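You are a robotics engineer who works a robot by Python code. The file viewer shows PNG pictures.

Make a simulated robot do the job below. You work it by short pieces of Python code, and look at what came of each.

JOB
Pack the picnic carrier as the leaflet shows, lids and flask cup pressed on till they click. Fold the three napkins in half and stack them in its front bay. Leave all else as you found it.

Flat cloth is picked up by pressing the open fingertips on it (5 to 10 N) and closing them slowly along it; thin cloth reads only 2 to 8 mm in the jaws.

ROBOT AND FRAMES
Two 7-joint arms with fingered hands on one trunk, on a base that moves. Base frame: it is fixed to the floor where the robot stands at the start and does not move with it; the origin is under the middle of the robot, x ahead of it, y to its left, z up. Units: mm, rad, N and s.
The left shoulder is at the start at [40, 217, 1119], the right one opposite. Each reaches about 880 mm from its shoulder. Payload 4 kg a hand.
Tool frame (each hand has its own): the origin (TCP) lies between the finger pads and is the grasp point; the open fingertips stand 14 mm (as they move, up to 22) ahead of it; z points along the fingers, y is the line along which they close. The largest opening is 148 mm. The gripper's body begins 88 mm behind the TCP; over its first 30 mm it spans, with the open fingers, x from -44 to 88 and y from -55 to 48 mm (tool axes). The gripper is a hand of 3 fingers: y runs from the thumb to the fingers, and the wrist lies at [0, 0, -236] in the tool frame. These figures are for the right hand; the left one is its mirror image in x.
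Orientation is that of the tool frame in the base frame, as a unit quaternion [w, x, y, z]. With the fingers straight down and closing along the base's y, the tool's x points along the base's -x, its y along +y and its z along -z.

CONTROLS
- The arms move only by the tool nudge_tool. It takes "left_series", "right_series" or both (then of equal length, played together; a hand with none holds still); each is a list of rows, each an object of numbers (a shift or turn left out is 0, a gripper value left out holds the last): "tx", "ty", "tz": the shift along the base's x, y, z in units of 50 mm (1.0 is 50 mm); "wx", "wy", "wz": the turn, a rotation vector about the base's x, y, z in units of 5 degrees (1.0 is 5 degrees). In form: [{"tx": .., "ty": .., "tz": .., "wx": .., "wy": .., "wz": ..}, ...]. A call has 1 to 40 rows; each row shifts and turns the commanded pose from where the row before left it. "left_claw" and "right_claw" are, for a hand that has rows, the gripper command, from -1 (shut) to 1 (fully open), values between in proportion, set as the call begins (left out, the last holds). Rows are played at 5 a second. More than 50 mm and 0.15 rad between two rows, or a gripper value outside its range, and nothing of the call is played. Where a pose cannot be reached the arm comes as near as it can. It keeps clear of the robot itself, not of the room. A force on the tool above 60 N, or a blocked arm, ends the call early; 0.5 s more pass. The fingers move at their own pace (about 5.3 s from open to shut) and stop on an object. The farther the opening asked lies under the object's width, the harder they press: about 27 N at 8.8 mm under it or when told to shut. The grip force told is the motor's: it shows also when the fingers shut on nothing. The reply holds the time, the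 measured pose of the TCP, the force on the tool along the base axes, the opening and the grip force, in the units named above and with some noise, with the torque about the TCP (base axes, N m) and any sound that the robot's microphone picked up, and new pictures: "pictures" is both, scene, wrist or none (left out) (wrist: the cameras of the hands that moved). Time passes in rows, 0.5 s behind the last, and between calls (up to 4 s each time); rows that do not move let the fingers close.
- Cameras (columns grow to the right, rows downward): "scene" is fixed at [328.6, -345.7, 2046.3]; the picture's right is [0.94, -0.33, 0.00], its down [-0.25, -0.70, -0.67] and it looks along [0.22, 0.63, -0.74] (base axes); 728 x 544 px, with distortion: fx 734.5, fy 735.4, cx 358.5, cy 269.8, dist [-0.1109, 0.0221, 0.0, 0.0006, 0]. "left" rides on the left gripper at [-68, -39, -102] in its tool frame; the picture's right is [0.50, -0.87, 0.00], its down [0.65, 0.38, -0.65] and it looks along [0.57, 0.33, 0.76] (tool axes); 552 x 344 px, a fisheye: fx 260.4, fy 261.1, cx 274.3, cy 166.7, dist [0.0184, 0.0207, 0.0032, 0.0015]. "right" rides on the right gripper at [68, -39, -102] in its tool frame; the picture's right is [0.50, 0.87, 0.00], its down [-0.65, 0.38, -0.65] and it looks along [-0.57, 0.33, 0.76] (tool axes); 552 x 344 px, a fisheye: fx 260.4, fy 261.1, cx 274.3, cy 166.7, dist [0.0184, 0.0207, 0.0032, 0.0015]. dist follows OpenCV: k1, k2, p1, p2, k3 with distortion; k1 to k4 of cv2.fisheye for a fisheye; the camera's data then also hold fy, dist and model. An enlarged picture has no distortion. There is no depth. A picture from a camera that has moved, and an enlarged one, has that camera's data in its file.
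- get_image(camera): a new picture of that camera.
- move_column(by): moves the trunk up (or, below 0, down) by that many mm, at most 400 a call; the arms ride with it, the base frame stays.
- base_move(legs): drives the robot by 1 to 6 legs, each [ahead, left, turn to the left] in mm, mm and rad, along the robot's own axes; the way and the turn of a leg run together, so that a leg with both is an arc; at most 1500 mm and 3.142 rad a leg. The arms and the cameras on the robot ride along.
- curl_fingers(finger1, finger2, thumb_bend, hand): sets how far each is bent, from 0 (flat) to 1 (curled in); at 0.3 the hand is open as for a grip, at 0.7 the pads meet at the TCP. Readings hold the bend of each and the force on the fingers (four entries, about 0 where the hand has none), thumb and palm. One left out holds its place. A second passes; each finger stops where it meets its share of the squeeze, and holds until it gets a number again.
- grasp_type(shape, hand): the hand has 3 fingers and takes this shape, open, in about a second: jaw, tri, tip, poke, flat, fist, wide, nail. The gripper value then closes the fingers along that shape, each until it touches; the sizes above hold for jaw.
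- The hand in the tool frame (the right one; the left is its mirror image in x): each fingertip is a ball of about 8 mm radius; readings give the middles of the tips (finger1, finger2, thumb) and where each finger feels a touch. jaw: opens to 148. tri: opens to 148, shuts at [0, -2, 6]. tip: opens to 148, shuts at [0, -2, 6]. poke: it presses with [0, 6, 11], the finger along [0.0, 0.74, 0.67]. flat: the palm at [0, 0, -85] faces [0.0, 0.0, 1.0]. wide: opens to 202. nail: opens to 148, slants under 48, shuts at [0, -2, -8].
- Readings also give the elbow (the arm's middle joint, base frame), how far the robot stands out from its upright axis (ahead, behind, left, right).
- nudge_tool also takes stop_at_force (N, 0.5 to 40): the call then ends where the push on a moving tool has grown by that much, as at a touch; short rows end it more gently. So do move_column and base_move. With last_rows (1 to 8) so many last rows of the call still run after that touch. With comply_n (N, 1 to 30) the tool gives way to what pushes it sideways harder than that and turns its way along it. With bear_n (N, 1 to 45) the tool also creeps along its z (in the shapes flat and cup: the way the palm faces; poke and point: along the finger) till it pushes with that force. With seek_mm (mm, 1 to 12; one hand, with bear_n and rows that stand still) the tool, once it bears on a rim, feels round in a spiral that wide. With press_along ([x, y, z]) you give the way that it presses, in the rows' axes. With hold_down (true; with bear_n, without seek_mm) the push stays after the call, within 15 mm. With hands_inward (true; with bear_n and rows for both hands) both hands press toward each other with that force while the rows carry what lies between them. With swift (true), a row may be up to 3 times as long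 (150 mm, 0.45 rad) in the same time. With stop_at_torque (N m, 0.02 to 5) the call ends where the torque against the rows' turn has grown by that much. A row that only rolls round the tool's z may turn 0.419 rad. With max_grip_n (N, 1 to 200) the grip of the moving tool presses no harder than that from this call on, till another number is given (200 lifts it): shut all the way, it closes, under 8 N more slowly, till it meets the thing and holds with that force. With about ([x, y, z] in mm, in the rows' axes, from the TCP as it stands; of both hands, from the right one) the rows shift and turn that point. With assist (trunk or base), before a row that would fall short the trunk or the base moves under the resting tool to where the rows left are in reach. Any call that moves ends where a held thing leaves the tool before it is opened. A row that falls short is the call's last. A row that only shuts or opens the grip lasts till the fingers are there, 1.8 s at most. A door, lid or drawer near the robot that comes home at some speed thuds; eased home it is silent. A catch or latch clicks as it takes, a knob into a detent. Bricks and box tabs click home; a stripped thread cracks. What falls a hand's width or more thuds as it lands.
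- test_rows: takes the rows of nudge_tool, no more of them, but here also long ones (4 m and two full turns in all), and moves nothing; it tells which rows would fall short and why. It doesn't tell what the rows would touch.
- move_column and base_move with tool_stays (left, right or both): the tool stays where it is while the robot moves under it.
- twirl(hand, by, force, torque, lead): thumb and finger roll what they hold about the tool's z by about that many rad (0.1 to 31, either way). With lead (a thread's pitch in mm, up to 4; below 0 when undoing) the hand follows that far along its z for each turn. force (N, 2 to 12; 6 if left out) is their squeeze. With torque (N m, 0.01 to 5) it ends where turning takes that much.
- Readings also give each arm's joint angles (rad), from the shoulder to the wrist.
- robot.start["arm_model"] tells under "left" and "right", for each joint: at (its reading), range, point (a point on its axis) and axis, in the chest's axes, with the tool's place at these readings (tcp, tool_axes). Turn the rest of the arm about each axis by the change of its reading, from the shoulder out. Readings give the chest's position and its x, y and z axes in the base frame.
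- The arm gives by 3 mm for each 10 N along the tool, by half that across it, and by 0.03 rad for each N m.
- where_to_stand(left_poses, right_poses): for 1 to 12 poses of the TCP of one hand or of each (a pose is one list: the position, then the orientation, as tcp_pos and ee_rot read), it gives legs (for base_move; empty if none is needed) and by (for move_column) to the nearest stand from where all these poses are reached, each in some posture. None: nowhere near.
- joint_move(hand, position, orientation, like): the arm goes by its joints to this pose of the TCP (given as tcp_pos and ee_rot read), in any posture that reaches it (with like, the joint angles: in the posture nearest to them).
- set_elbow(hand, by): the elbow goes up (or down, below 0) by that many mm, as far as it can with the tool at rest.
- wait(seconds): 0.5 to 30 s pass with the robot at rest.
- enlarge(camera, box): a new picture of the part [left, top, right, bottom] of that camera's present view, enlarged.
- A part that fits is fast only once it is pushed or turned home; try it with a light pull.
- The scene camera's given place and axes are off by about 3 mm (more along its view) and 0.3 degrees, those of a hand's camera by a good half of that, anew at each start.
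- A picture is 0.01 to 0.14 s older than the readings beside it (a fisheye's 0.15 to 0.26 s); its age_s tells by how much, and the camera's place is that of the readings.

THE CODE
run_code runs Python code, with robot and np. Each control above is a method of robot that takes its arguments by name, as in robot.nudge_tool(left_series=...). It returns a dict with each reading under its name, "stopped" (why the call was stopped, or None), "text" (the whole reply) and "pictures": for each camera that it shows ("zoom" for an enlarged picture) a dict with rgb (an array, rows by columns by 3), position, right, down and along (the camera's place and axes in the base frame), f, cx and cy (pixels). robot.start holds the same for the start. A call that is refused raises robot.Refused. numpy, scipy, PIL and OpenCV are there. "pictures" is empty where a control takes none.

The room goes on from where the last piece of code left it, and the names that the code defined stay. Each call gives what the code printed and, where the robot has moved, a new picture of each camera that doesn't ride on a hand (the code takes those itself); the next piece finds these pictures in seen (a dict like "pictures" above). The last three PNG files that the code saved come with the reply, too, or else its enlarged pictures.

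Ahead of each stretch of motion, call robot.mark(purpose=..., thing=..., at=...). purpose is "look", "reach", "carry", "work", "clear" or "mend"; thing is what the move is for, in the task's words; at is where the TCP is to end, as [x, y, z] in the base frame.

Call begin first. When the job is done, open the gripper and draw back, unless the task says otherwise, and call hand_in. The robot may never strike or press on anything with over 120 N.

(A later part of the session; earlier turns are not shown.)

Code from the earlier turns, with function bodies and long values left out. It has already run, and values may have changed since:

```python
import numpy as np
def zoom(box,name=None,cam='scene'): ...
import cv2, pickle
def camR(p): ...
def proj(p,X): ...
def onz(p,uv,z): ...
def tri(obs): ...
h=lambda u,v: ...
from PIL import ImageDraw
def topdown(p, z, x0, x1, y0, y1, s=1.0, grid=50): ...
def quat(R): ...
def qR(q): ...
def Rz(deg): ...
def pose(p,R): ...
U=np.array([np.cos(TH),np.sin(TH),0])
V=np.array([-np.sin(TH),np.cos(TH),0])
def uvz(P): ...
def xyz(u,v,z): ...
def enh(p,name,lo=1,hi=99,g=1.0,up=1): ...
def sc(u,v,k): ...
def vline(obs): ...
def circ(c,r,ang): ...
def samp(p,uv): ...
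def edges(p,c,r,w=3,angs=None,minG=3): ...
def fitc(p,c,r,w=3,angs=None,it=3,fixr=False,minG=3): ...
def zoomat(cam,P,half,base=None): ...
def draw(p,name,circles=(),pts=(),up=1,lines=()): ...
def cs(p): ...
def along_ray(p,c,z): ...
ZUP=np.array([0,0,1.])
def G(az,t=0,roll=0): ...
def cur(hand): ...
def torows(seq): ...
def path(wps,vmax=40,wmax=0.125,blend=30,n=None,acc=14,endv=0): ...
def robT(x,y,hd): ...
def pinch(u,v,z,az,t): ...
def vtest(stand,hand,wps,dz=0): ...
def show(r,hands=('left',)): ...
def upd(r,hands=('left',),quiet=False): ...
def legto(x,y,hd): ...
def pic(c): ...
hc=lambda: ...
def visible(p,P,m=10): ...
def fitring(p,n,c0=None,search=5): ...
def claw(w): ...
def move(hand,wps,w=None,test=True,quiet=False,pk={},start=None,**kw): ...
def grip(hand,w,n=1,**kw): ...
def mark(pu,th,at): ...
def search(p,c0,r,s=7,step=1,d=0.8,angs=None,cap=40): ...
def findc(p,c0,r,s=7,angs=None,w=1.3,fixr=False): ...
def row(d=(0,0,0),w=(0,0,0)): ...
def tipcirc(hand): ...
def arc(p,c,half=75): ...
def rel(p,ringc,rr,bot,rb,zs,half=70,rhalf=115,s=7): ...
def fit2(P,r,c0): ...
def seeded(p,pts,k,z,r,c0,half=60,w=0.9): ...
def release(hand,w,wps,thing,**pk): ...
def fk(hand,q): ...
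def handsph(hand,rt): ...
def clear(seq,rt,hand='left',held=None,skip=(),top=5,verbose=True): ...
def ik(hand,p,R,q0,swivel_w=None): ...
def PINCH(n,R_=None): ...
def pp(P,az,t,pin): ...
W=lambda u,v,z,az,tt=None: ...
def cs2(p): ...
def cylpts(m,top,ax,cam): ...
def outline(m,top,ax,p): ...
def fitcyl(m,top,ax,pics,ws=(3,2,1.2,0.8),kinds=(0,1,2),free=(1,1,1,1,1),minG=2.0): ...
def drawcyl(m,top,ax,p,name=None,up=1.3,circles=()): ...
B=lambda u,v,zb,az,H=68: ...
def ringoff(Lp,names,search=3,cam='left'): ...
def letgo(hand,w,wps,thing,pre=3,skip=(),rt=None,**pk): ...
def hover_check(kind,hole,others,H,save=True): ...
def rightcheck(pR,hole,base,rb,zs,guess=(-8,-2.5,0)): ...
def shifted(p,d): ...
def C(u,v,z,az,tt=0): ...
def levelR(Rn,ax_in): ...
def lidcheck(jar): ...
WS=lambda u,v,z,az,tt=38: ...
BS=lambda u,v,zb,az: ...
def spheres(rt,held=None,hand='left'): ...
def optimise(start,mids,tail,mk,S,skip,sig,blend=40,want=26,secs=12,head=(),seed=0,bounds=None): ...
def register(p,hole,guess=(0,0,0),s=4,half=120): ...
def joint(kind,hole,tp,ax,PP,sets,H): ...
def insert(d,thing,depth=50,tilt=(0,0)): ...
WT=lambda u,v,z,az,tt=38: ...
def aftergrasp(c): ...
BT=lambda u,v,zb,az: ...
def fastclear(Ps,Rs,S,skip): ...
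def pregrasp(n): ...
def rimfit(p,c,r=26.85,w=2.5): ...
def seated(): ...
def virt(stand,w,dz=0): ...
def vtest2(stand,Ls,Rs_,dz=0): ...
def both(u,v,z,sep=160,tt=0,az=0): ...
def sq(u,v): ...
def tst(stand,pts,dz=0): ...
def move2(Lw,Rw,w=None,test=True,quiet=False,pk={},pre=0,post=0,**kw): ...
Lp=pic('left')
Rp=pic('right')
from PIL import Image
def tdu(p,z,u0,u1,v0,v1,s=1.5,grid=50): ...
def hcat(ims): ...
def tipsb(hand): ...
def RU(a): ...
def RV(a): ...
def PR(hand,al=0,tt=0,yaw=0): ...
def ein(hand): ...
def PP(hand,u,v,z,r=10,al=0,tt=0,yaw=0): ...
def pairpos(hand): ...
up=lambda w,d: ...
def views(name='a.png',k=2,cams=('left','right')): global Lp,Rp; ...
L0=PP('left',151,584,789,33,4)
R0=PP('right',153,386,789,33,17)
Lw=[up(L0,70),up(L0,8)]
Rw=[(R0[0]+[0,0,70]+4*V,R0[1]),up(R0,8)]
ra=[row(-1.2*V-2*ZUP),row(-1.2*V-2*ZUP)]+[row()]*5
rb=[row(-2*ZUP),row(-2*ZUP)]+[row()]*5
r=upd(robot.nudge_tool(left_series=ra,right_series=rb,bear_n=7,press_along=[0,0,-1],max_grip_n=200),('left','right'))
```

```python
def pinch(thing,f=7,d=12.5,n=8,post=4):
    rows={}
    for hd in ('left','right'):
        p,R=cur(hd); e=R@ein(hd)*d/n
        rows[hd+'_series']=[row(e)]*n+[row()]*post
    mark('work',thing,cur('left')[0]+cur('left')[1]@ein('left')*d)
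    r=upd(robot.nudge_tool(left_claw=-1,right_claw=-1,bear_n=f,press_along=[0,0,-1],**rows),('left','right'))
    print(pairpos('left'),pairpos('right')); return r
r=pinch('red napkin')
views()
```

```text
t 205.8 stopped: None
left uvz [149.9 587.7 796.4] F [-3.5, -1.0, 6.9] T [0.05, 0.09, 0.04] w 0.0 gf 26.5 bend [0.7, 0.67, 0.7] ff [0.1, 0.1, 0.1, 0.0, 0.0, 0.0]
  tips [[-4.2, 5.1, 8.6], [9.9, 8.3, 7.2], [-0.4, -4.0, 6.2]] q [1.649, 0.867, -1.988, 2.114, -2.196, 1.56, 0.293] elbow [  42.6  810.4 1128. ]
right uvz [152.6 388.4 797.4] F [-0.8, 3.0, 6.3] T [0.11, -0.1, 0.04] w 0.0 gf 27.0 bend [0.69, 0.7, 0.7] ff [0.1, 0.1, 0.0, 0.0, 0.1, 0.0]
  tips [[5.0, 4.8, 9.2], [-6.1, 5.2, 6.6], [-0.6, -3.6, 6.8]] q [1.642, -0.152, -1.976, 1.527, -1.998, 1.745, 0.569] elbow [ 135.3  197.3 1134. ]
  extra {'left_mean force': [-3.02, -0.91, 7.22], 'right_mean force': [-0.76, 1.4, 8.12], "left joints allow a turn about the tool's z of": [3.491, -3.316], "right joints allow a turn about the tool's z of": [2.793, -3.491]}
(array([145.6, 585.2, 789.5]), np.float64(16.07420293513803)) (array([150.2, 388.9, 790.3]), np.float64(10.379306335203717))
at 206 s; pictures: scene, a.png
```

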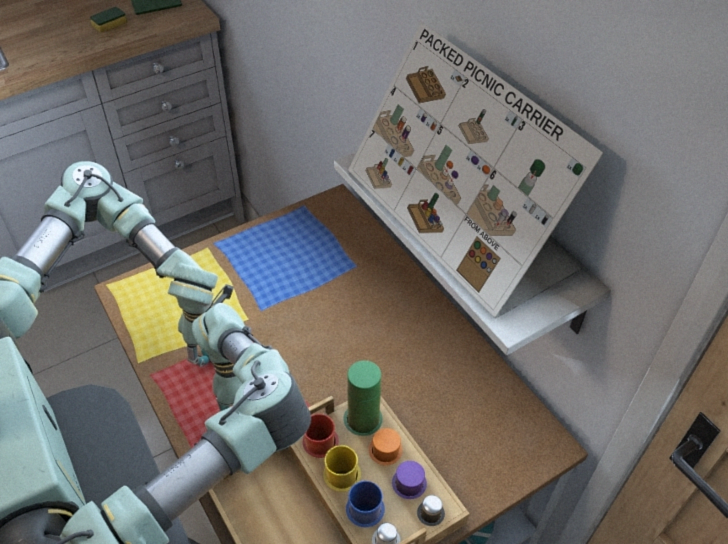

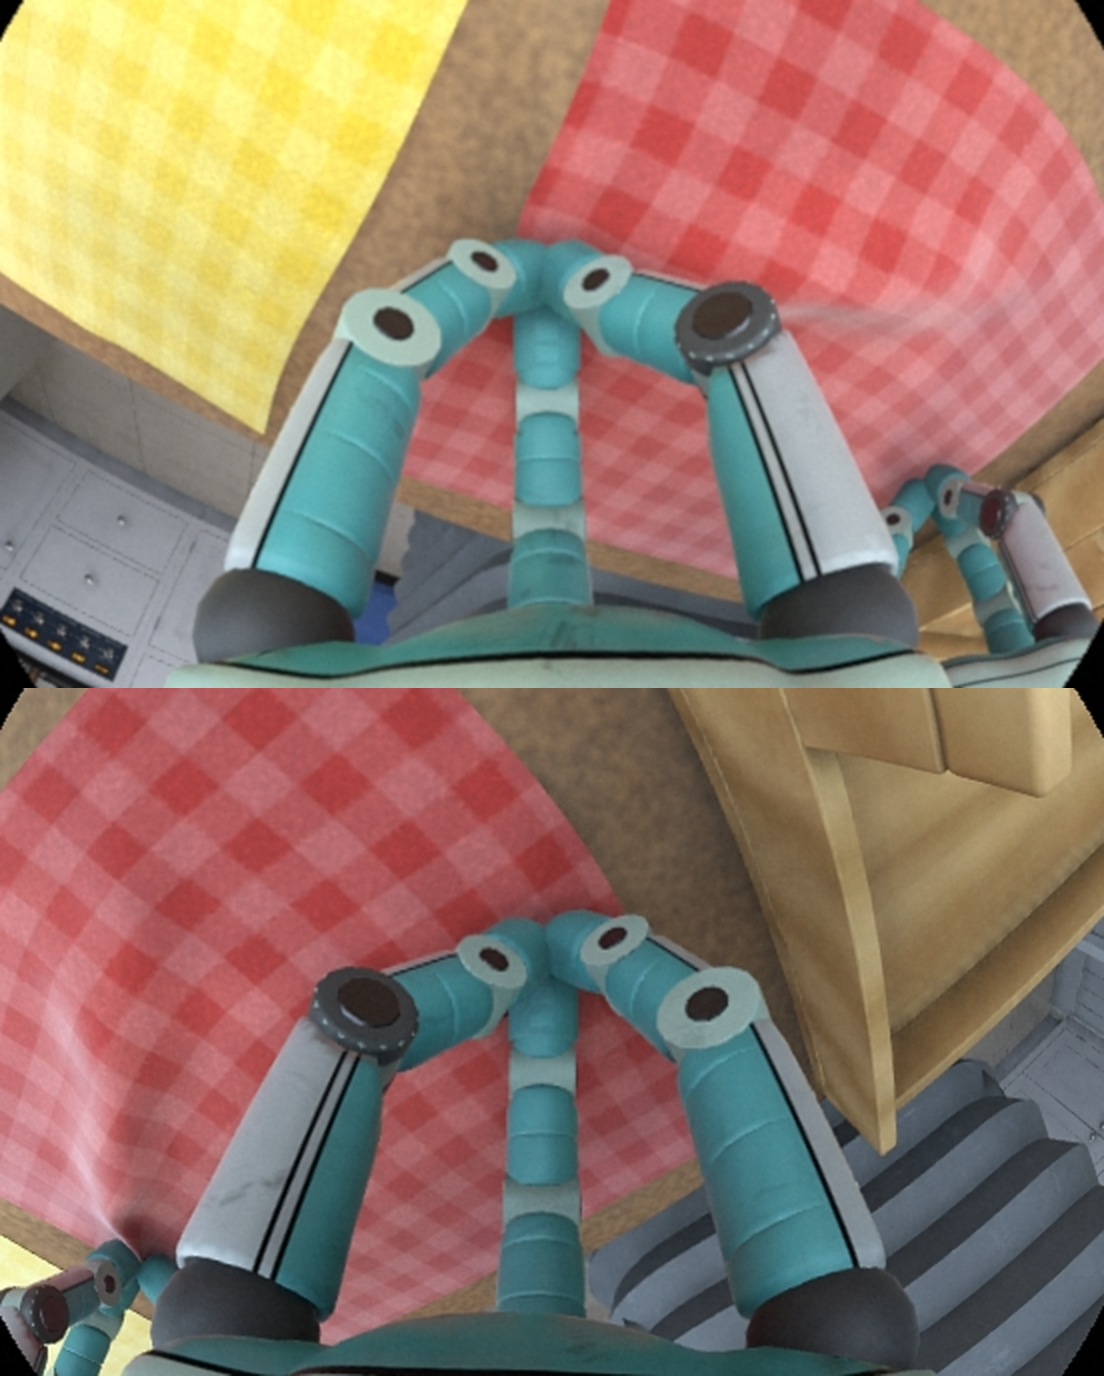

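```python
hcat([tdu(Lp,781,0,300,340,660,2,20),tdu(Rp,781,0,300,320,640,2,20)]).save('a.png')
z1=zoom([200,80,360,220],None,'left'); z2=zoom([200,70,360,210],None,'right'); z3=zoom([0,200,140,340],None,'right'); z4=zoom([420,190,552,322],None,'left')
hcat([Image.fromarray(z['rgb']) for z in (z1,z2)]).save('b.png'); hcat([Image.fromarray(z['rgb']) for z in (z3,z4)]).save('c.png')
print(r['text'][:1200])
```

```text
time_s: 205.8
left_tcp_pos: [336.8, 605.7, 796.4]
left_ee_rot: [0.012, -0.582, 0.812, 0.034]
left_contact_force: [-3.5, -1.0, 6.9]
left_mean force: [-3.02, -0.91, 7.22]
left_ft_torque: [0.05, 0.09, 0.04]
left_grip_width: 0.0
left_grasp_force: 26.5
left_shape: jaw
left_bend: [0.7, 0.67, 0.7]
left_finger forces: [0.1, 0.1, 0.1, 0.0, 0.0, 0.0]
left_fingertips: [[-4.2, 5.1, 8.6], [9.9, 8.3, 7.2], [-0.4, -4.0, 6.2]]
left_joint angles: [1.649, 0.867, -1.988, 2.114, -2.196, 1.56, 0.293]
left_elbow: [188.0, 803.0, 1128.0]
right_tcp_pos: [378.5, 410.8, 797.4]
right_ee_rot: [0.118, 0.901, -0.409, 0.085]
right_contact_force: [-0.8, 3.0, 6.3]
right_mean force: [-0.76, 1.4, 8.12]
right_ft_torque: [0.11, -0.1, 0.04]
right_grip_width: 0.0
right_grasp_force: 27.0
right_shape: jaw
right_bend: [0.69, 0.7, 0.7]
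right_finger forces: [0.1, 0.1, 0.0, 0.0, 0.1, 0.0]
right_fingertips: [[5.0, 4.8, 9.2], [-6.1, 5.2, 6.6], [-0.6, -3.6, 6.8]]
right_joint angles: [1.642, -0.152, -1.976, 1.527, -1.998, 1.745, 0.569]
right_elbow: [399.0, 220.0, 1134.0]
left joints allow a turn about the tool's z of: [3.491, -3.316]
right joints allow a turn about the tool's z of: [2.793, -3.491]
trunk travel left (down, up): [-2
at 206 s; pictures: a.png, b.png, c.png
```

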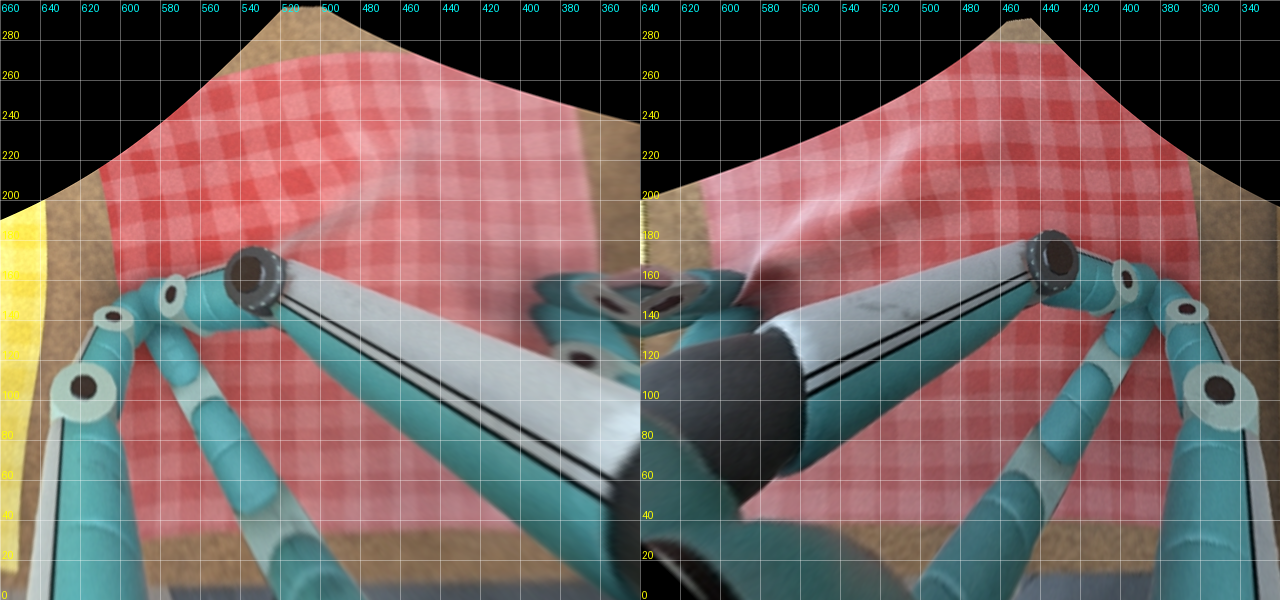

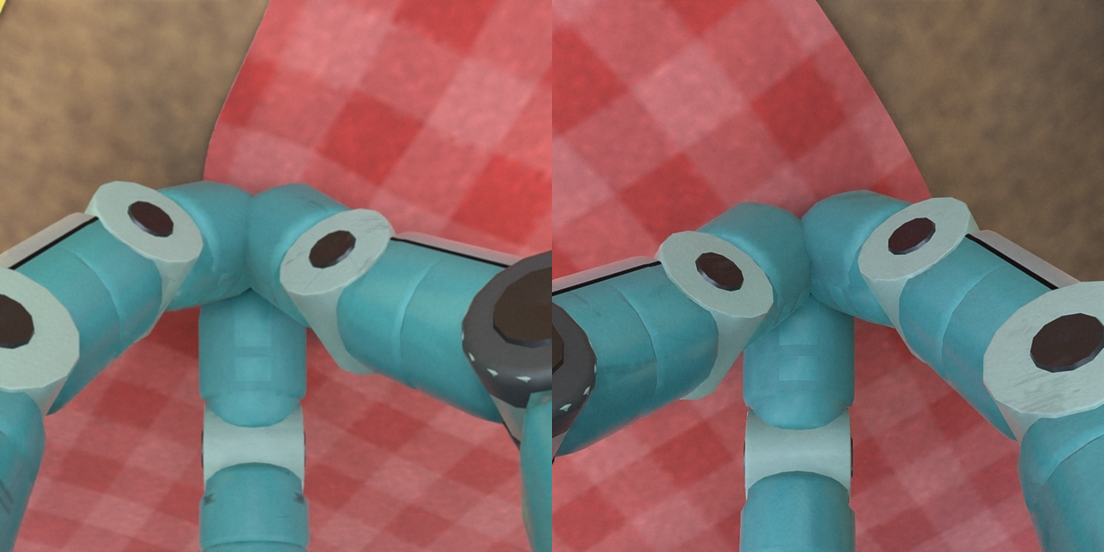

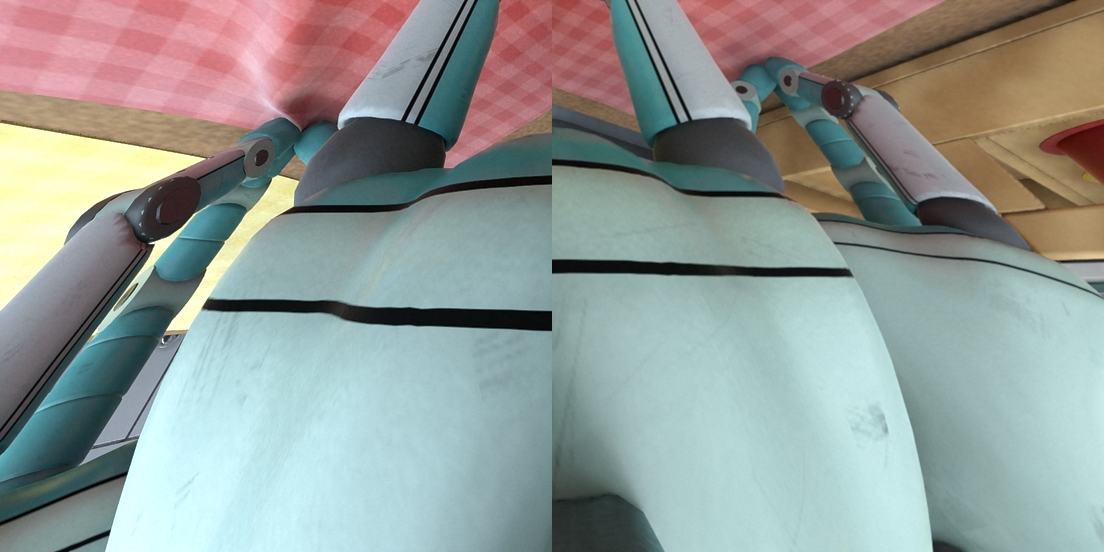

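```python
z1=zoom([0,110,130,300],None,'right'); z2=zoom([370,70,552,230],None,'left'); z3=zoom([20,240,100,320],None,'right')
hcat([Image.fromarray(z['rgb']).resize((z['rgb'].shape[1]*3//2,z['rgb'].shape[0]*3//2),Image.LANCZOS) for z in (z1,z2)]).save('a.png')
Image.fromarray(z3['rgb']).resize((1000,1000),Image.LANCZOS).save('b.png')
zoom([130,320,310,480],'c.png');
```

```text
at 206 s; pictures: a.png, b.png, c.png
```

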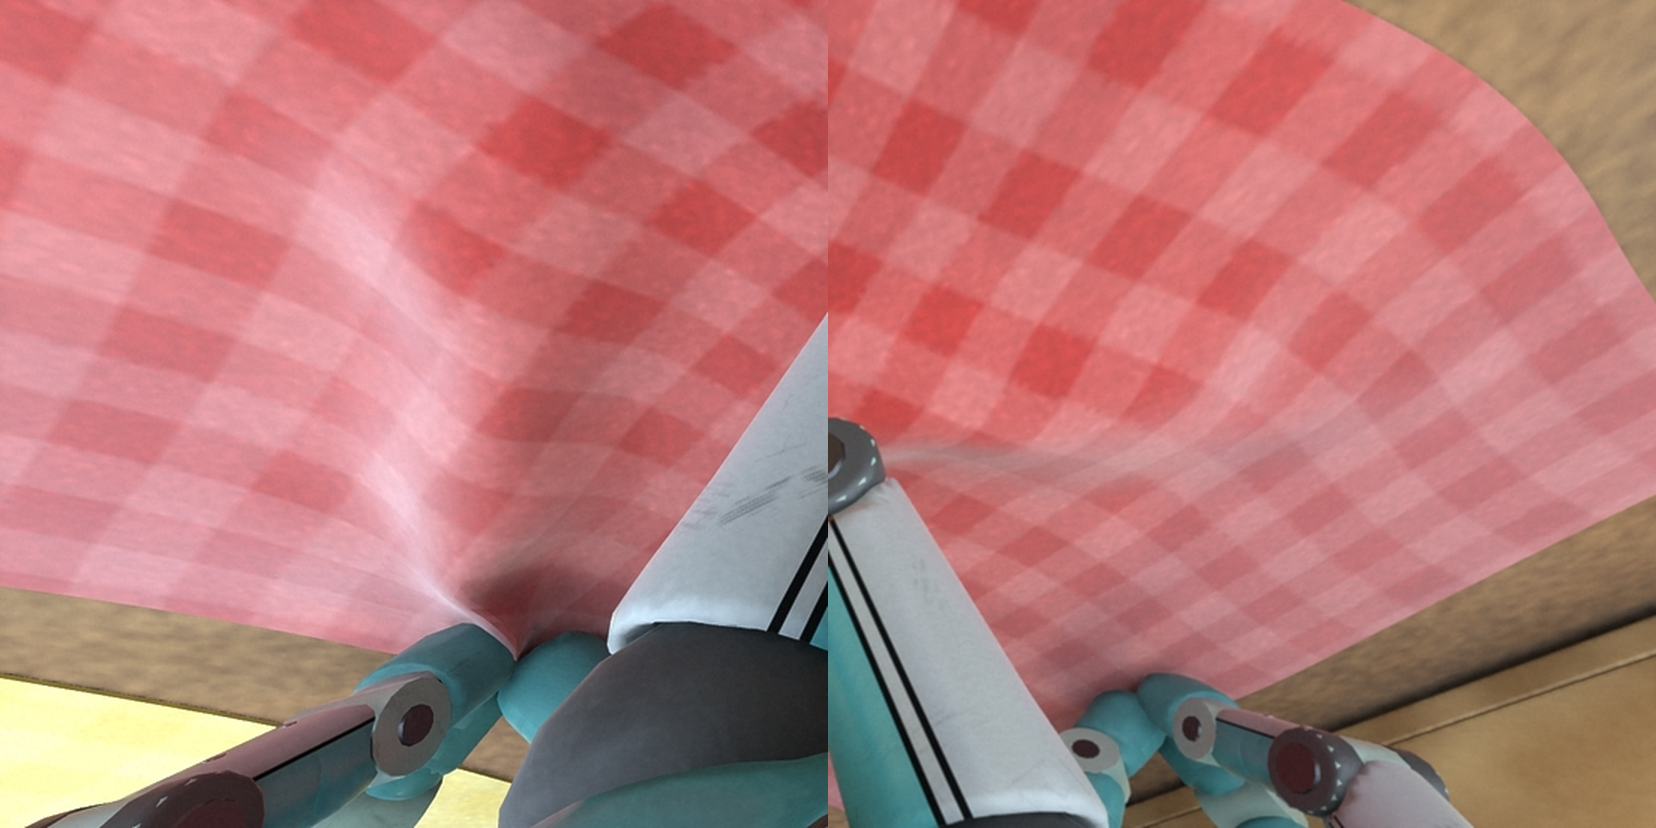

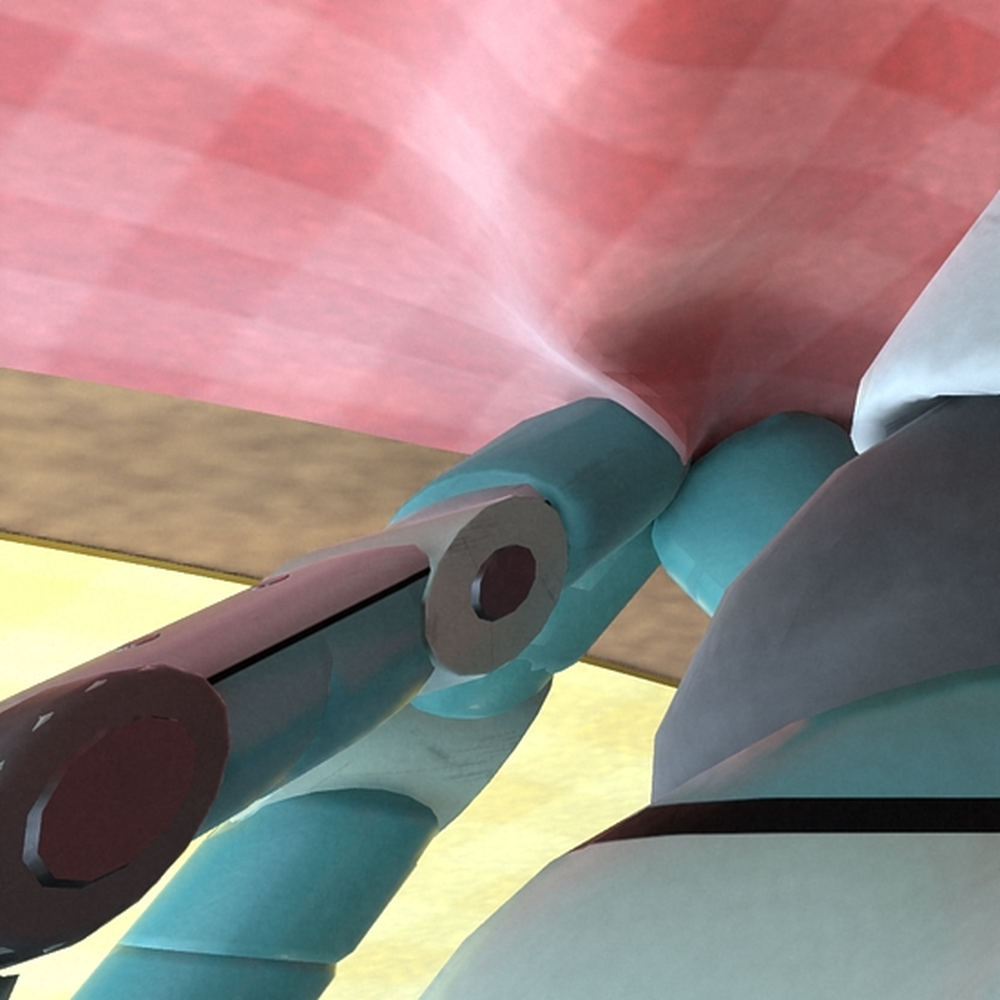

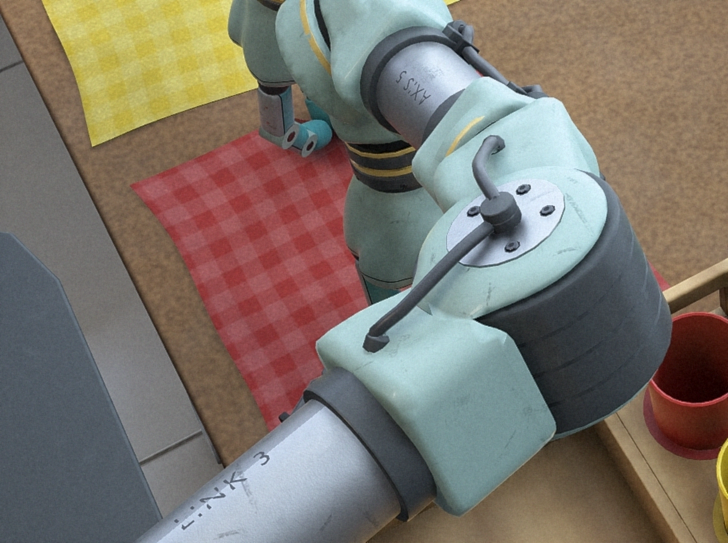

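```python
def edge_profile(cam,u0,u1,vc,dv=14,score=None,step=1.0):
    base=pic(cam); out=[]
    for ua in np.arange(u0,u1,30):
        c=proj(base,xyz(ua+15,vc,781))[0]
        box=[int(c[0]-46),int(c[1]-46),int(c[0]+46),int(c[1]+46)]
        sx=max(0,-box[0])-max(0,box[2]-552); sy=max(0,-box[1])-max(0,box[3]-344)
        box=[box[0]+sx,box[1]+sy,box[2]+sx,box[3]+sy]
        z=zoom(box,None,cam); im=z['rgb'].astype(np.float32)
        for u in np.arange(ua,ua+30,step):
            vs=np.arange(vc-dv,vc+dv,0.04); P=xyz(u,0,781)+vs[:,None]*V
            q=proj(z,P).astype(np.float32)
            ok=(q[:,0]>1)&(q[:,1]>1)&(q[:,0]<im.shape[1]-2)&(q[:,1]<im.shape[0]-2)
            if ok.sum()<200: continue
            col=cv2.remap(im,q[None,:,0],q[None,:,1],cv2.INTER_LINEAR)[0]
            s=cv2.GaussianBlur(score(col)[None],(0,0),3)[0]; g=np.abs(np.gradient(s)); g[~ok]=0; g[:8]=0; g[-8:]=0
            k=g.argmax(); w=g[max(k-8,0):k+9]**2; out.append((u,(vs[max(k-8,0):k+9]*w).sum()/w.sum()))
    return np.array(out)
E1=edge_profile('left',150,240,640,12,lambda c:c[:,1]+c[:,0]-c[:,2])
E2=edge_profile('right',160,220,364,12,lambda c:c[:,0]-c[:,1])
E3=edge_profile('left',165,225,606,12,lambda c:c[:,0]-c[:,1])
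im=Image.new('RGB',(1300,900),'white'); d=ImageDraw.Draw(im)
for k,E in enumerate((E1,E2,E3)):
    sl=np.gradient(E[:,1],E[:,0]); y0=150+300*k; m=np.median(sl)
    for u in range(150,241,10): d.line([((u-145)*13,y0-140),((u-145)*13,y0+140)],fill=(220,220,220)); d.text(((u-145)*13,y0-140),str(u),fill='black')
    d.line([((u-145)*13,y0-np.clip((s-m)*800,-140,140)) for u,s in zip(E[:,0],sl)],fill='red')
im.save('a.png')
```

```text
at 206 s; pictures: a.png
```

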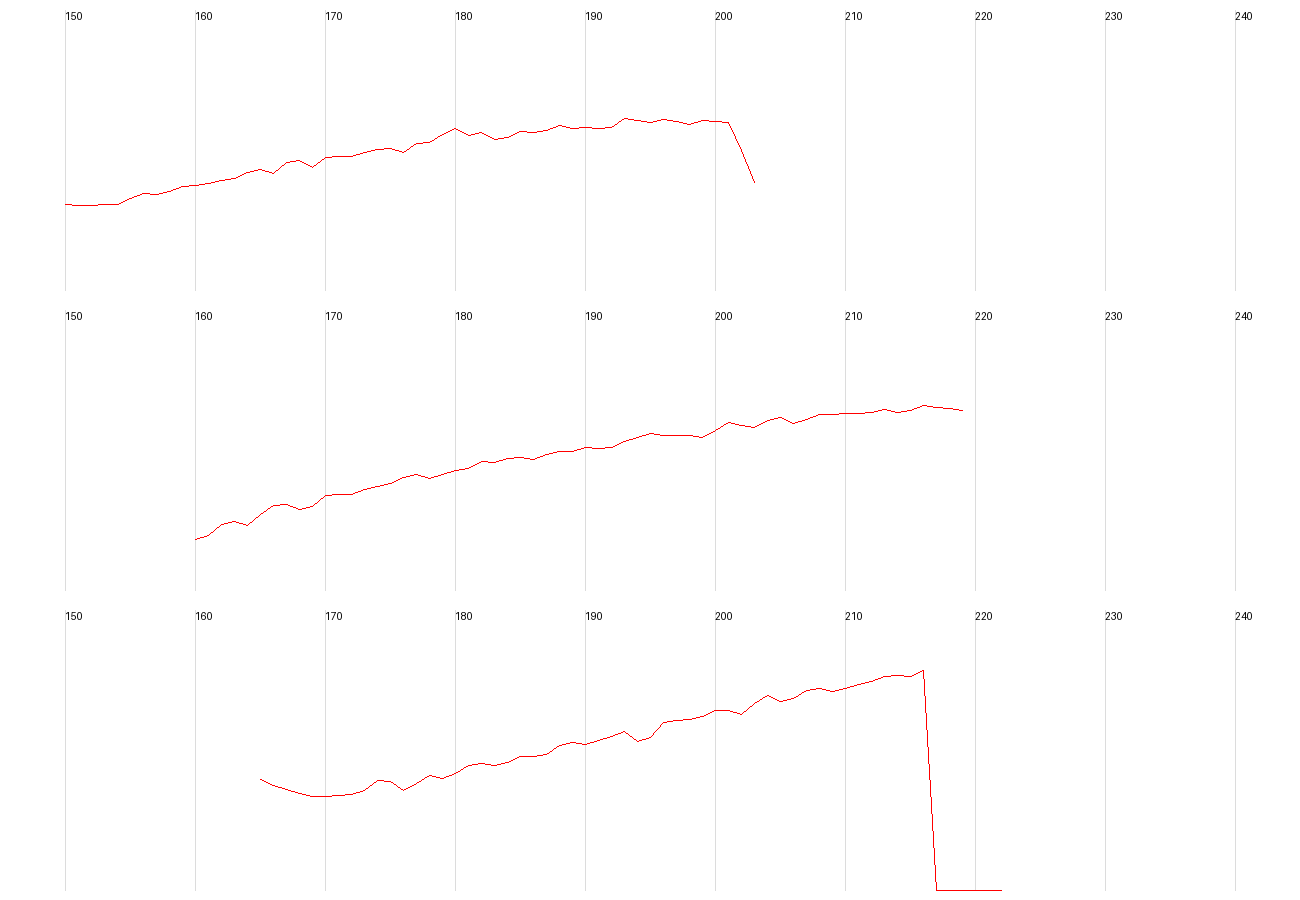

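```python
pL,RL=cur('left'); pR,RR=cur('right')
R1=PP('right',152,413,789,43,4)
Lseq=[(pL,RL)]*2+path([(pL,RL),(pL+[0,0,16]+6*V,RL),(pL+[0,0,26]+30*V+4*U,RL)],vmax=10,n=10,blend=10)
Rseq=path([(pR,RR),(pR+[0,0,20]+2*V,RR),up(R1,20)],vmax=12,n=10,blend=10); Rseq+= [Rseq[-1]]*(len(Lseq)-len(Rseq))
clear(Rseq[:6],28,'right',skip=('table',)); clear(Rseq[6:]+[R1],43,'right',skip=('table',))
ra,rb=torows(Lseq),torows(Rseq)
print(robot.test_rows(left_series=ra,right_series=rb)['text'][:200])
mark('mend','red napkin',up(R1,20)[0])
r=upd(robot.nudge_tool(left_series=ra,right_series=rb,right_claw=claw(70)),('left','right'))
print(pairpos('left'),pairpos('right'))
views()
hcat([tdu(Lp,781,0,300,340,660,2,20),tdu(Rp,781,0,300,320,640,2,20)]).save('b.png')
```

```text
clearance: [(21, 'wL', 'f1', 0.0), (23, 'hL', 'f1', 0.0), (28, 'floor', 'f1', 0.0), (43, 'deck', 'f1', 0.0), (67, 'rtum', 'cam', 0.0)] of 5
  clearance: [(5, 'wL', 'f1', 7.0), (15, 'floor', 'f1', 7.0), (15, 'hL', 'f1', 6.3), (36, 'deck', 'f1', 7.0), (45, 'rtum', 'cam', 7.0)] of 7
every row is in reach
left fingertips at the last pose, as now bent (base frame): [[332.0, 642.0, 812.0], [325.0, 630.0, 813.0], [339.0, 635.0, 814.0]]
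right fingertips at the last pose, as now bent (
t 208.6 stopped: None
left uvz [154.7 617.4 819.9] F [0.4, -0.7, 0.1] T [0.1, 0.04, 0.02] w 0.0 gf 26.3 bend [0.7, 0.67, 0.7] ff [0.1, 0.0, 0.1, 0.1, 0.1, 0.0]
  tips [[-4.2, 3.1, 8.1], [10.1, 6.8, 7.1], [-0.4, -4.0, 6.2]] q [1.721, 0.951, -1.993, 2.112, -2.154, 1.592, 0.178] elbow [  19.1  830.4 1143. ]
right uvz [152.1 390.6 813.2] F [0.0, 0.1, -0.5] T [-0.03, -0.04, -0.03] w 70.0 gf 0.0 bend [0.51, 0.51, 0.51] ff [0.0, 0.0, 0.0, 0.0, 0.0, 0.1]
  tips [[37.4, 20.4, 6.0], [-37.3, 22.3, 6.5], [-0.1, -43.1, 6.5]] q [1.625, 0.014, -1.862, 1.703, -2.033, 1.613, 0.658] elbow [ 142.9  138.7 1131. ]
  extra {"left joints allow a turn about the tool's z of": [3.316, -3.316], "right joints allow a turn about the tool's z of": [2.793, -3.665]}
(array([151. , 614.3, 813. ]), np.float64(15.089731607951151)) (array([151.6, 411.4, 805.1]), np.float64(75.23961722390672))
at 209 s; pictures: scene, a.png, b.png
```

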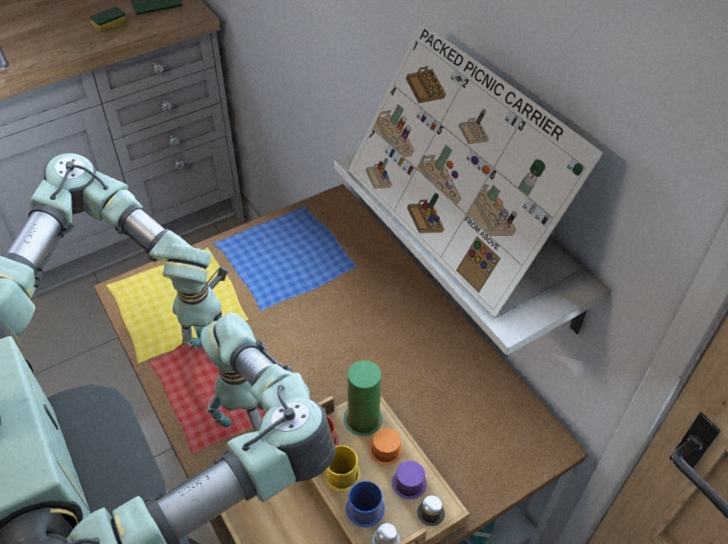

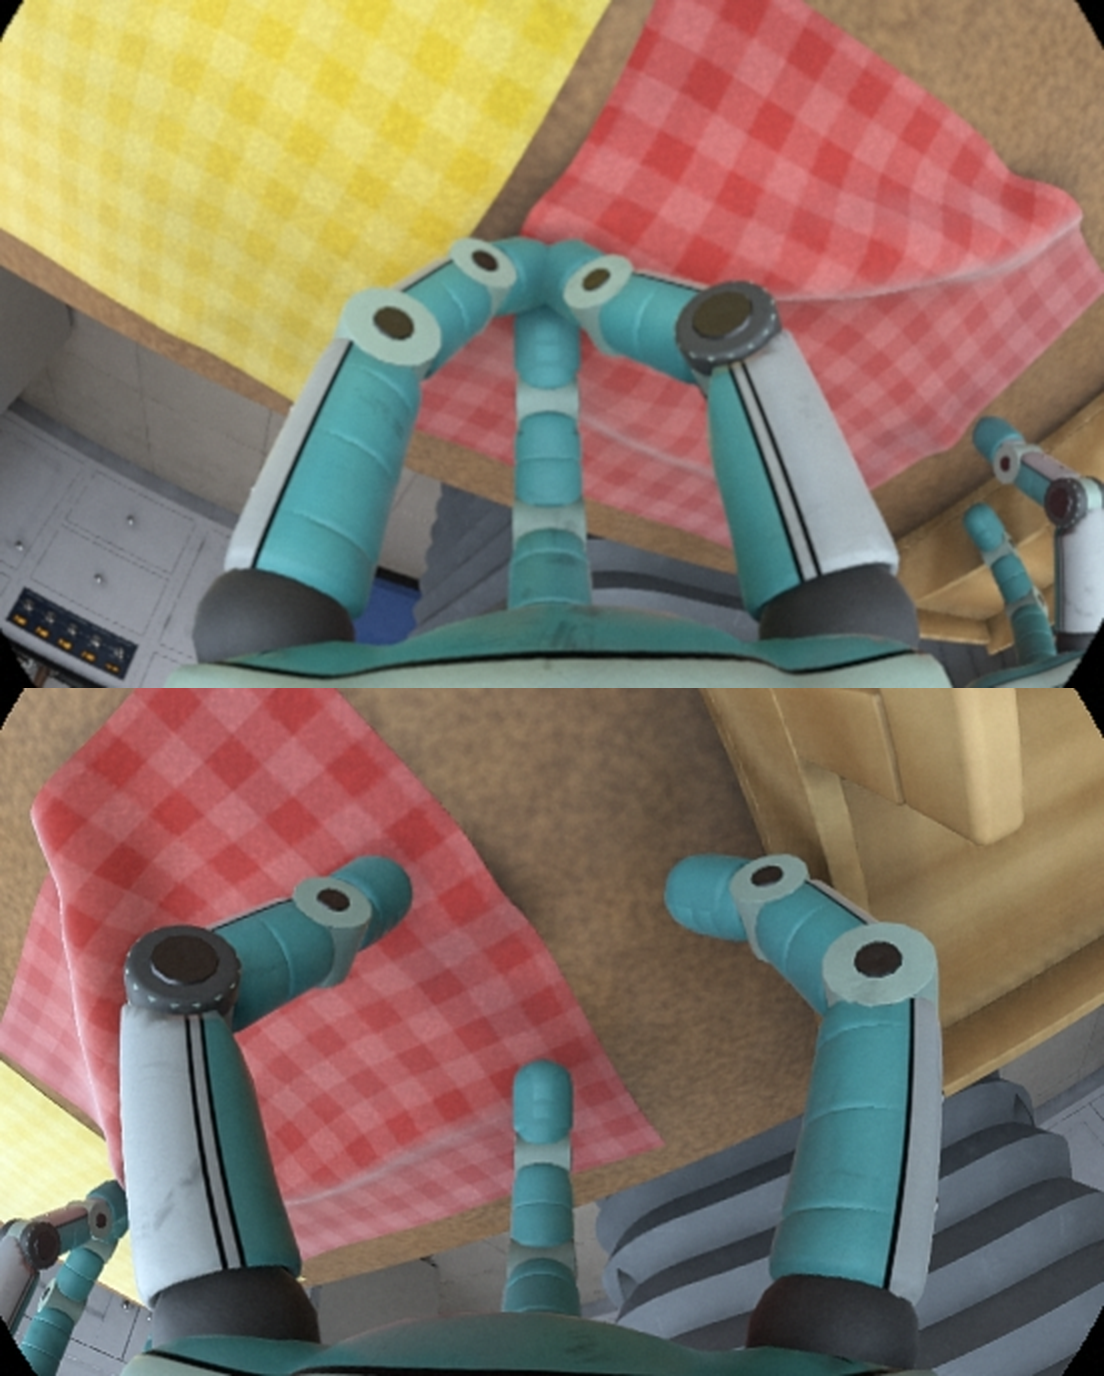

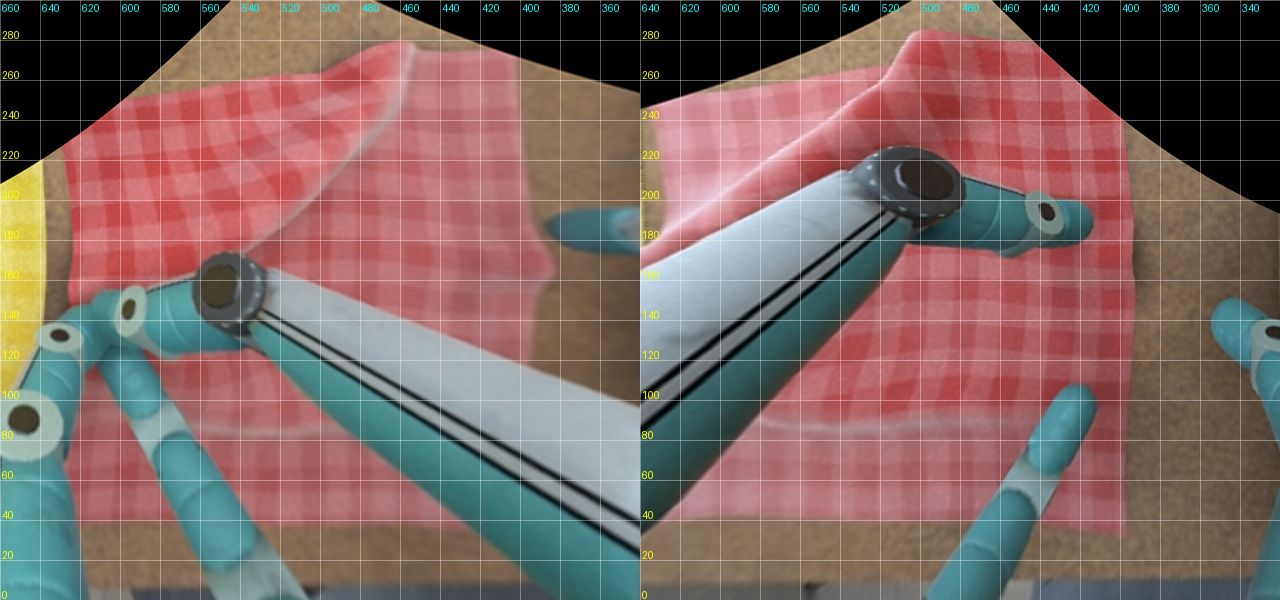

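```python
pp,_=pairpos('right'); d=(154-pp[0])*U+(418-pp[1])*V
mark('work','red napkin',cur('right')[0]+d-[0,0,16])
rb=[row(d*0.6-3*ZUP),row(d*0.4-4*ZUP),row(-2*ZUP)]+[row()]*4
r=upd(robot.nudge_tool(right_series=rb,bear_n=7,press_along=[0,0,-1]),('right',))
print(pairpos('right'))
p,R=cur('right'); e=R@ein('right')*17.5/11
r=upd(robot.nudge_tool(right_series=[row(e)]*11+[row()]*4,right_claw=-1,bear_n=7,press_along=[0,0,-1]),('right',))
print(pairpos('left'),pairpos('right'))
views()
hcat([tdu(Lp,781,0,300,340,660,2,20),tdu(Rp,781,0,300,320,640,2,20)]).save('b.png')
```

```text
t 210.5 stopped: None
right uvz [154.4 397.5 796.4] F [0.0, -0.8, 7.2] T [0.14, 0.16, 0.02] w 70.0 gf 0.1 bend [0.51, 0.52, 0.51] ff [0.1, 0.0, 0.0, 0.1, 0.0, 0.1]
  tips [[37.4, 20.4, 6.0], [-36.0, 22.0, 4.5], [-0.1, -43.1, 6.5]] q [1.59, -0.007, -1.876, 1.66, -2.046, 1.59, 0.651] elbow [ 142.4  145.9 1118. ]
  extra {'left_mean force': [0.22, -0.58, 0.1], 'right_mean force': [-0.03, -0.52, 6.41], "right joints allow a turn about the tool's z of": [2.793, -3.665]}
(array([154.3, 417.9, 789.4]), np.float64(74.36948298865603))
t 214.2 stopped: None
right uvz [156.5 415.  796.7] F [3.4, 0.5, 6.1] T [-0.03, -0.07, 0.0] w 2.2 gf 27.0 bend [0.69, 0.74, 0.7] ff [0.0, 0.0, 0.1, 0.0, 0.0, 0.0]
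  tips [[4.6, 7.7, 8.5], [-5.3, 4.5, -4.6], [-0.5, -6.5, 5.9]] q [1.59, -0.058, -1.874, 1.606, -2.042, 1.599, 0.646] elbow [ 141.   164.6 1118. ]
  extra {'left_mean force': [0.19, -0.53, 0.13], 'right_mean force': [3.13, -0.59, 6.49], "right joints allow a turn about the tool's z of": [2.793, -3.665]}
(array([151.1, 614.4, 813.2]), np.float64(15.089731607951151)) (array([156. , 417.9, 795.8]), np.float64(15.946472964263915))
at 214 s; pictures: scene, a.png, b.png
```

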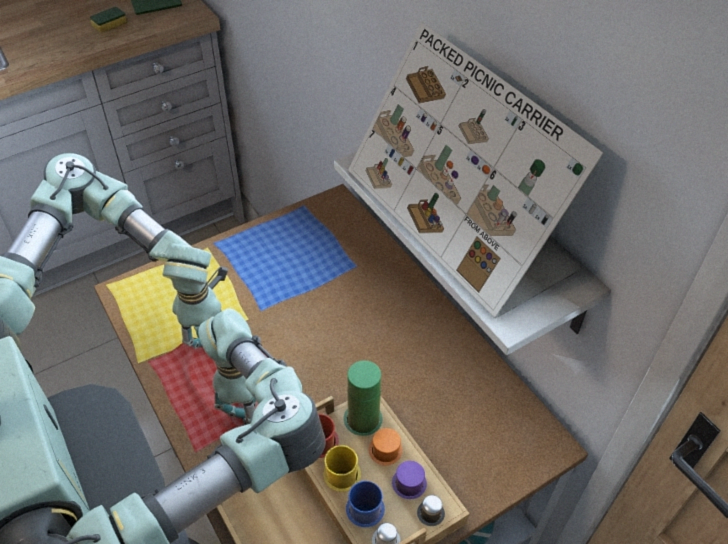

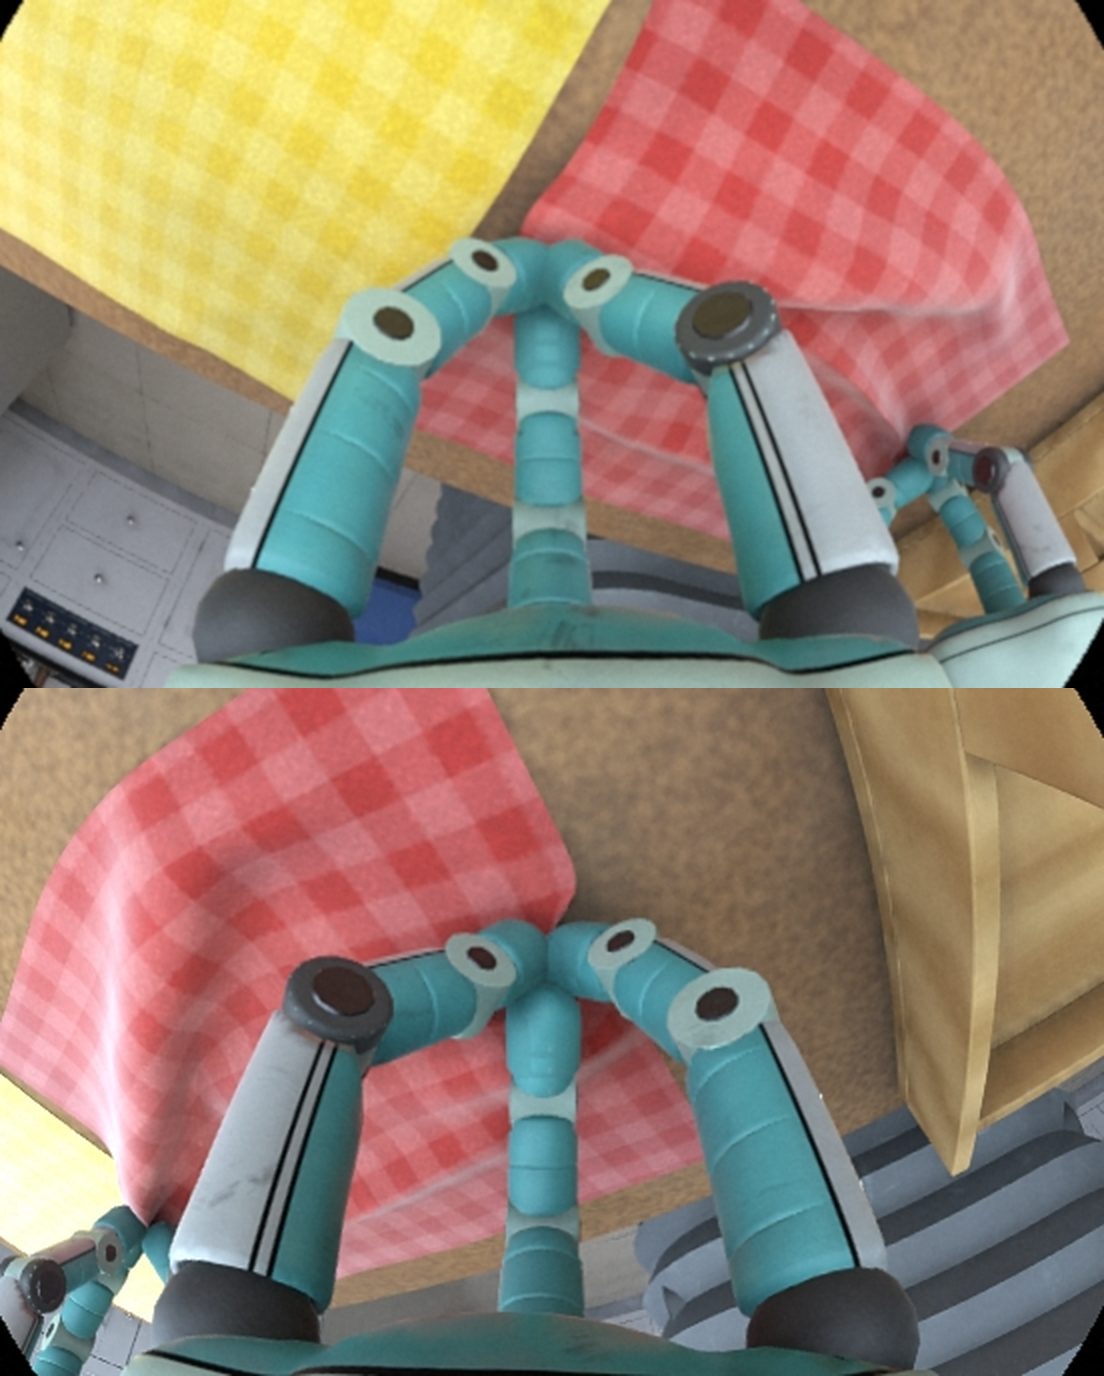

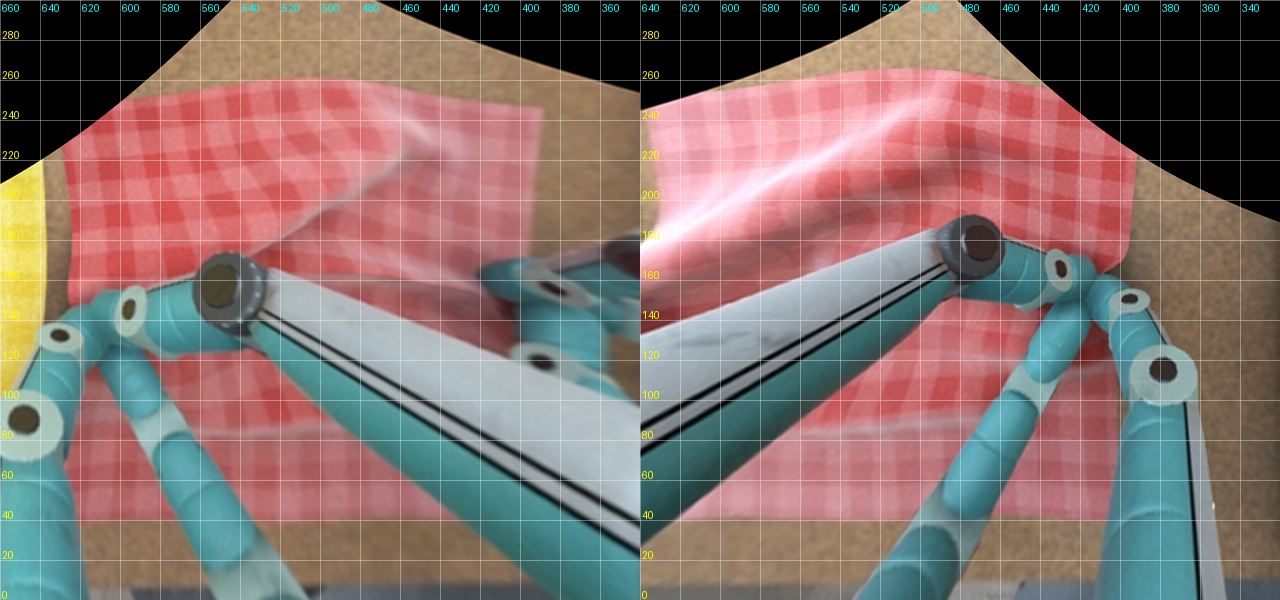

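```python
z1=zoom([200,80,360,220],None,'right'); z2=zoom([420,180,510,270],None,'left')
hcat([Image.fromarray(z['rgb']).resize((z['rgb'].shape[1]*3//2,z['rgb'].shape[0]*3//2),Image.LANCZOS) for z in (z1,z2)]).save('a.png')
zoom([170,350,290,450],'b.png');
print(np.round(uvz(tipsb('right')),1))
```

```text
[[152.3 406.5 788.8]
 [150.  417.6 801.1]
 [161.9 418.2 790.6]]
at 214 s; pictures: a.png, b.png
```

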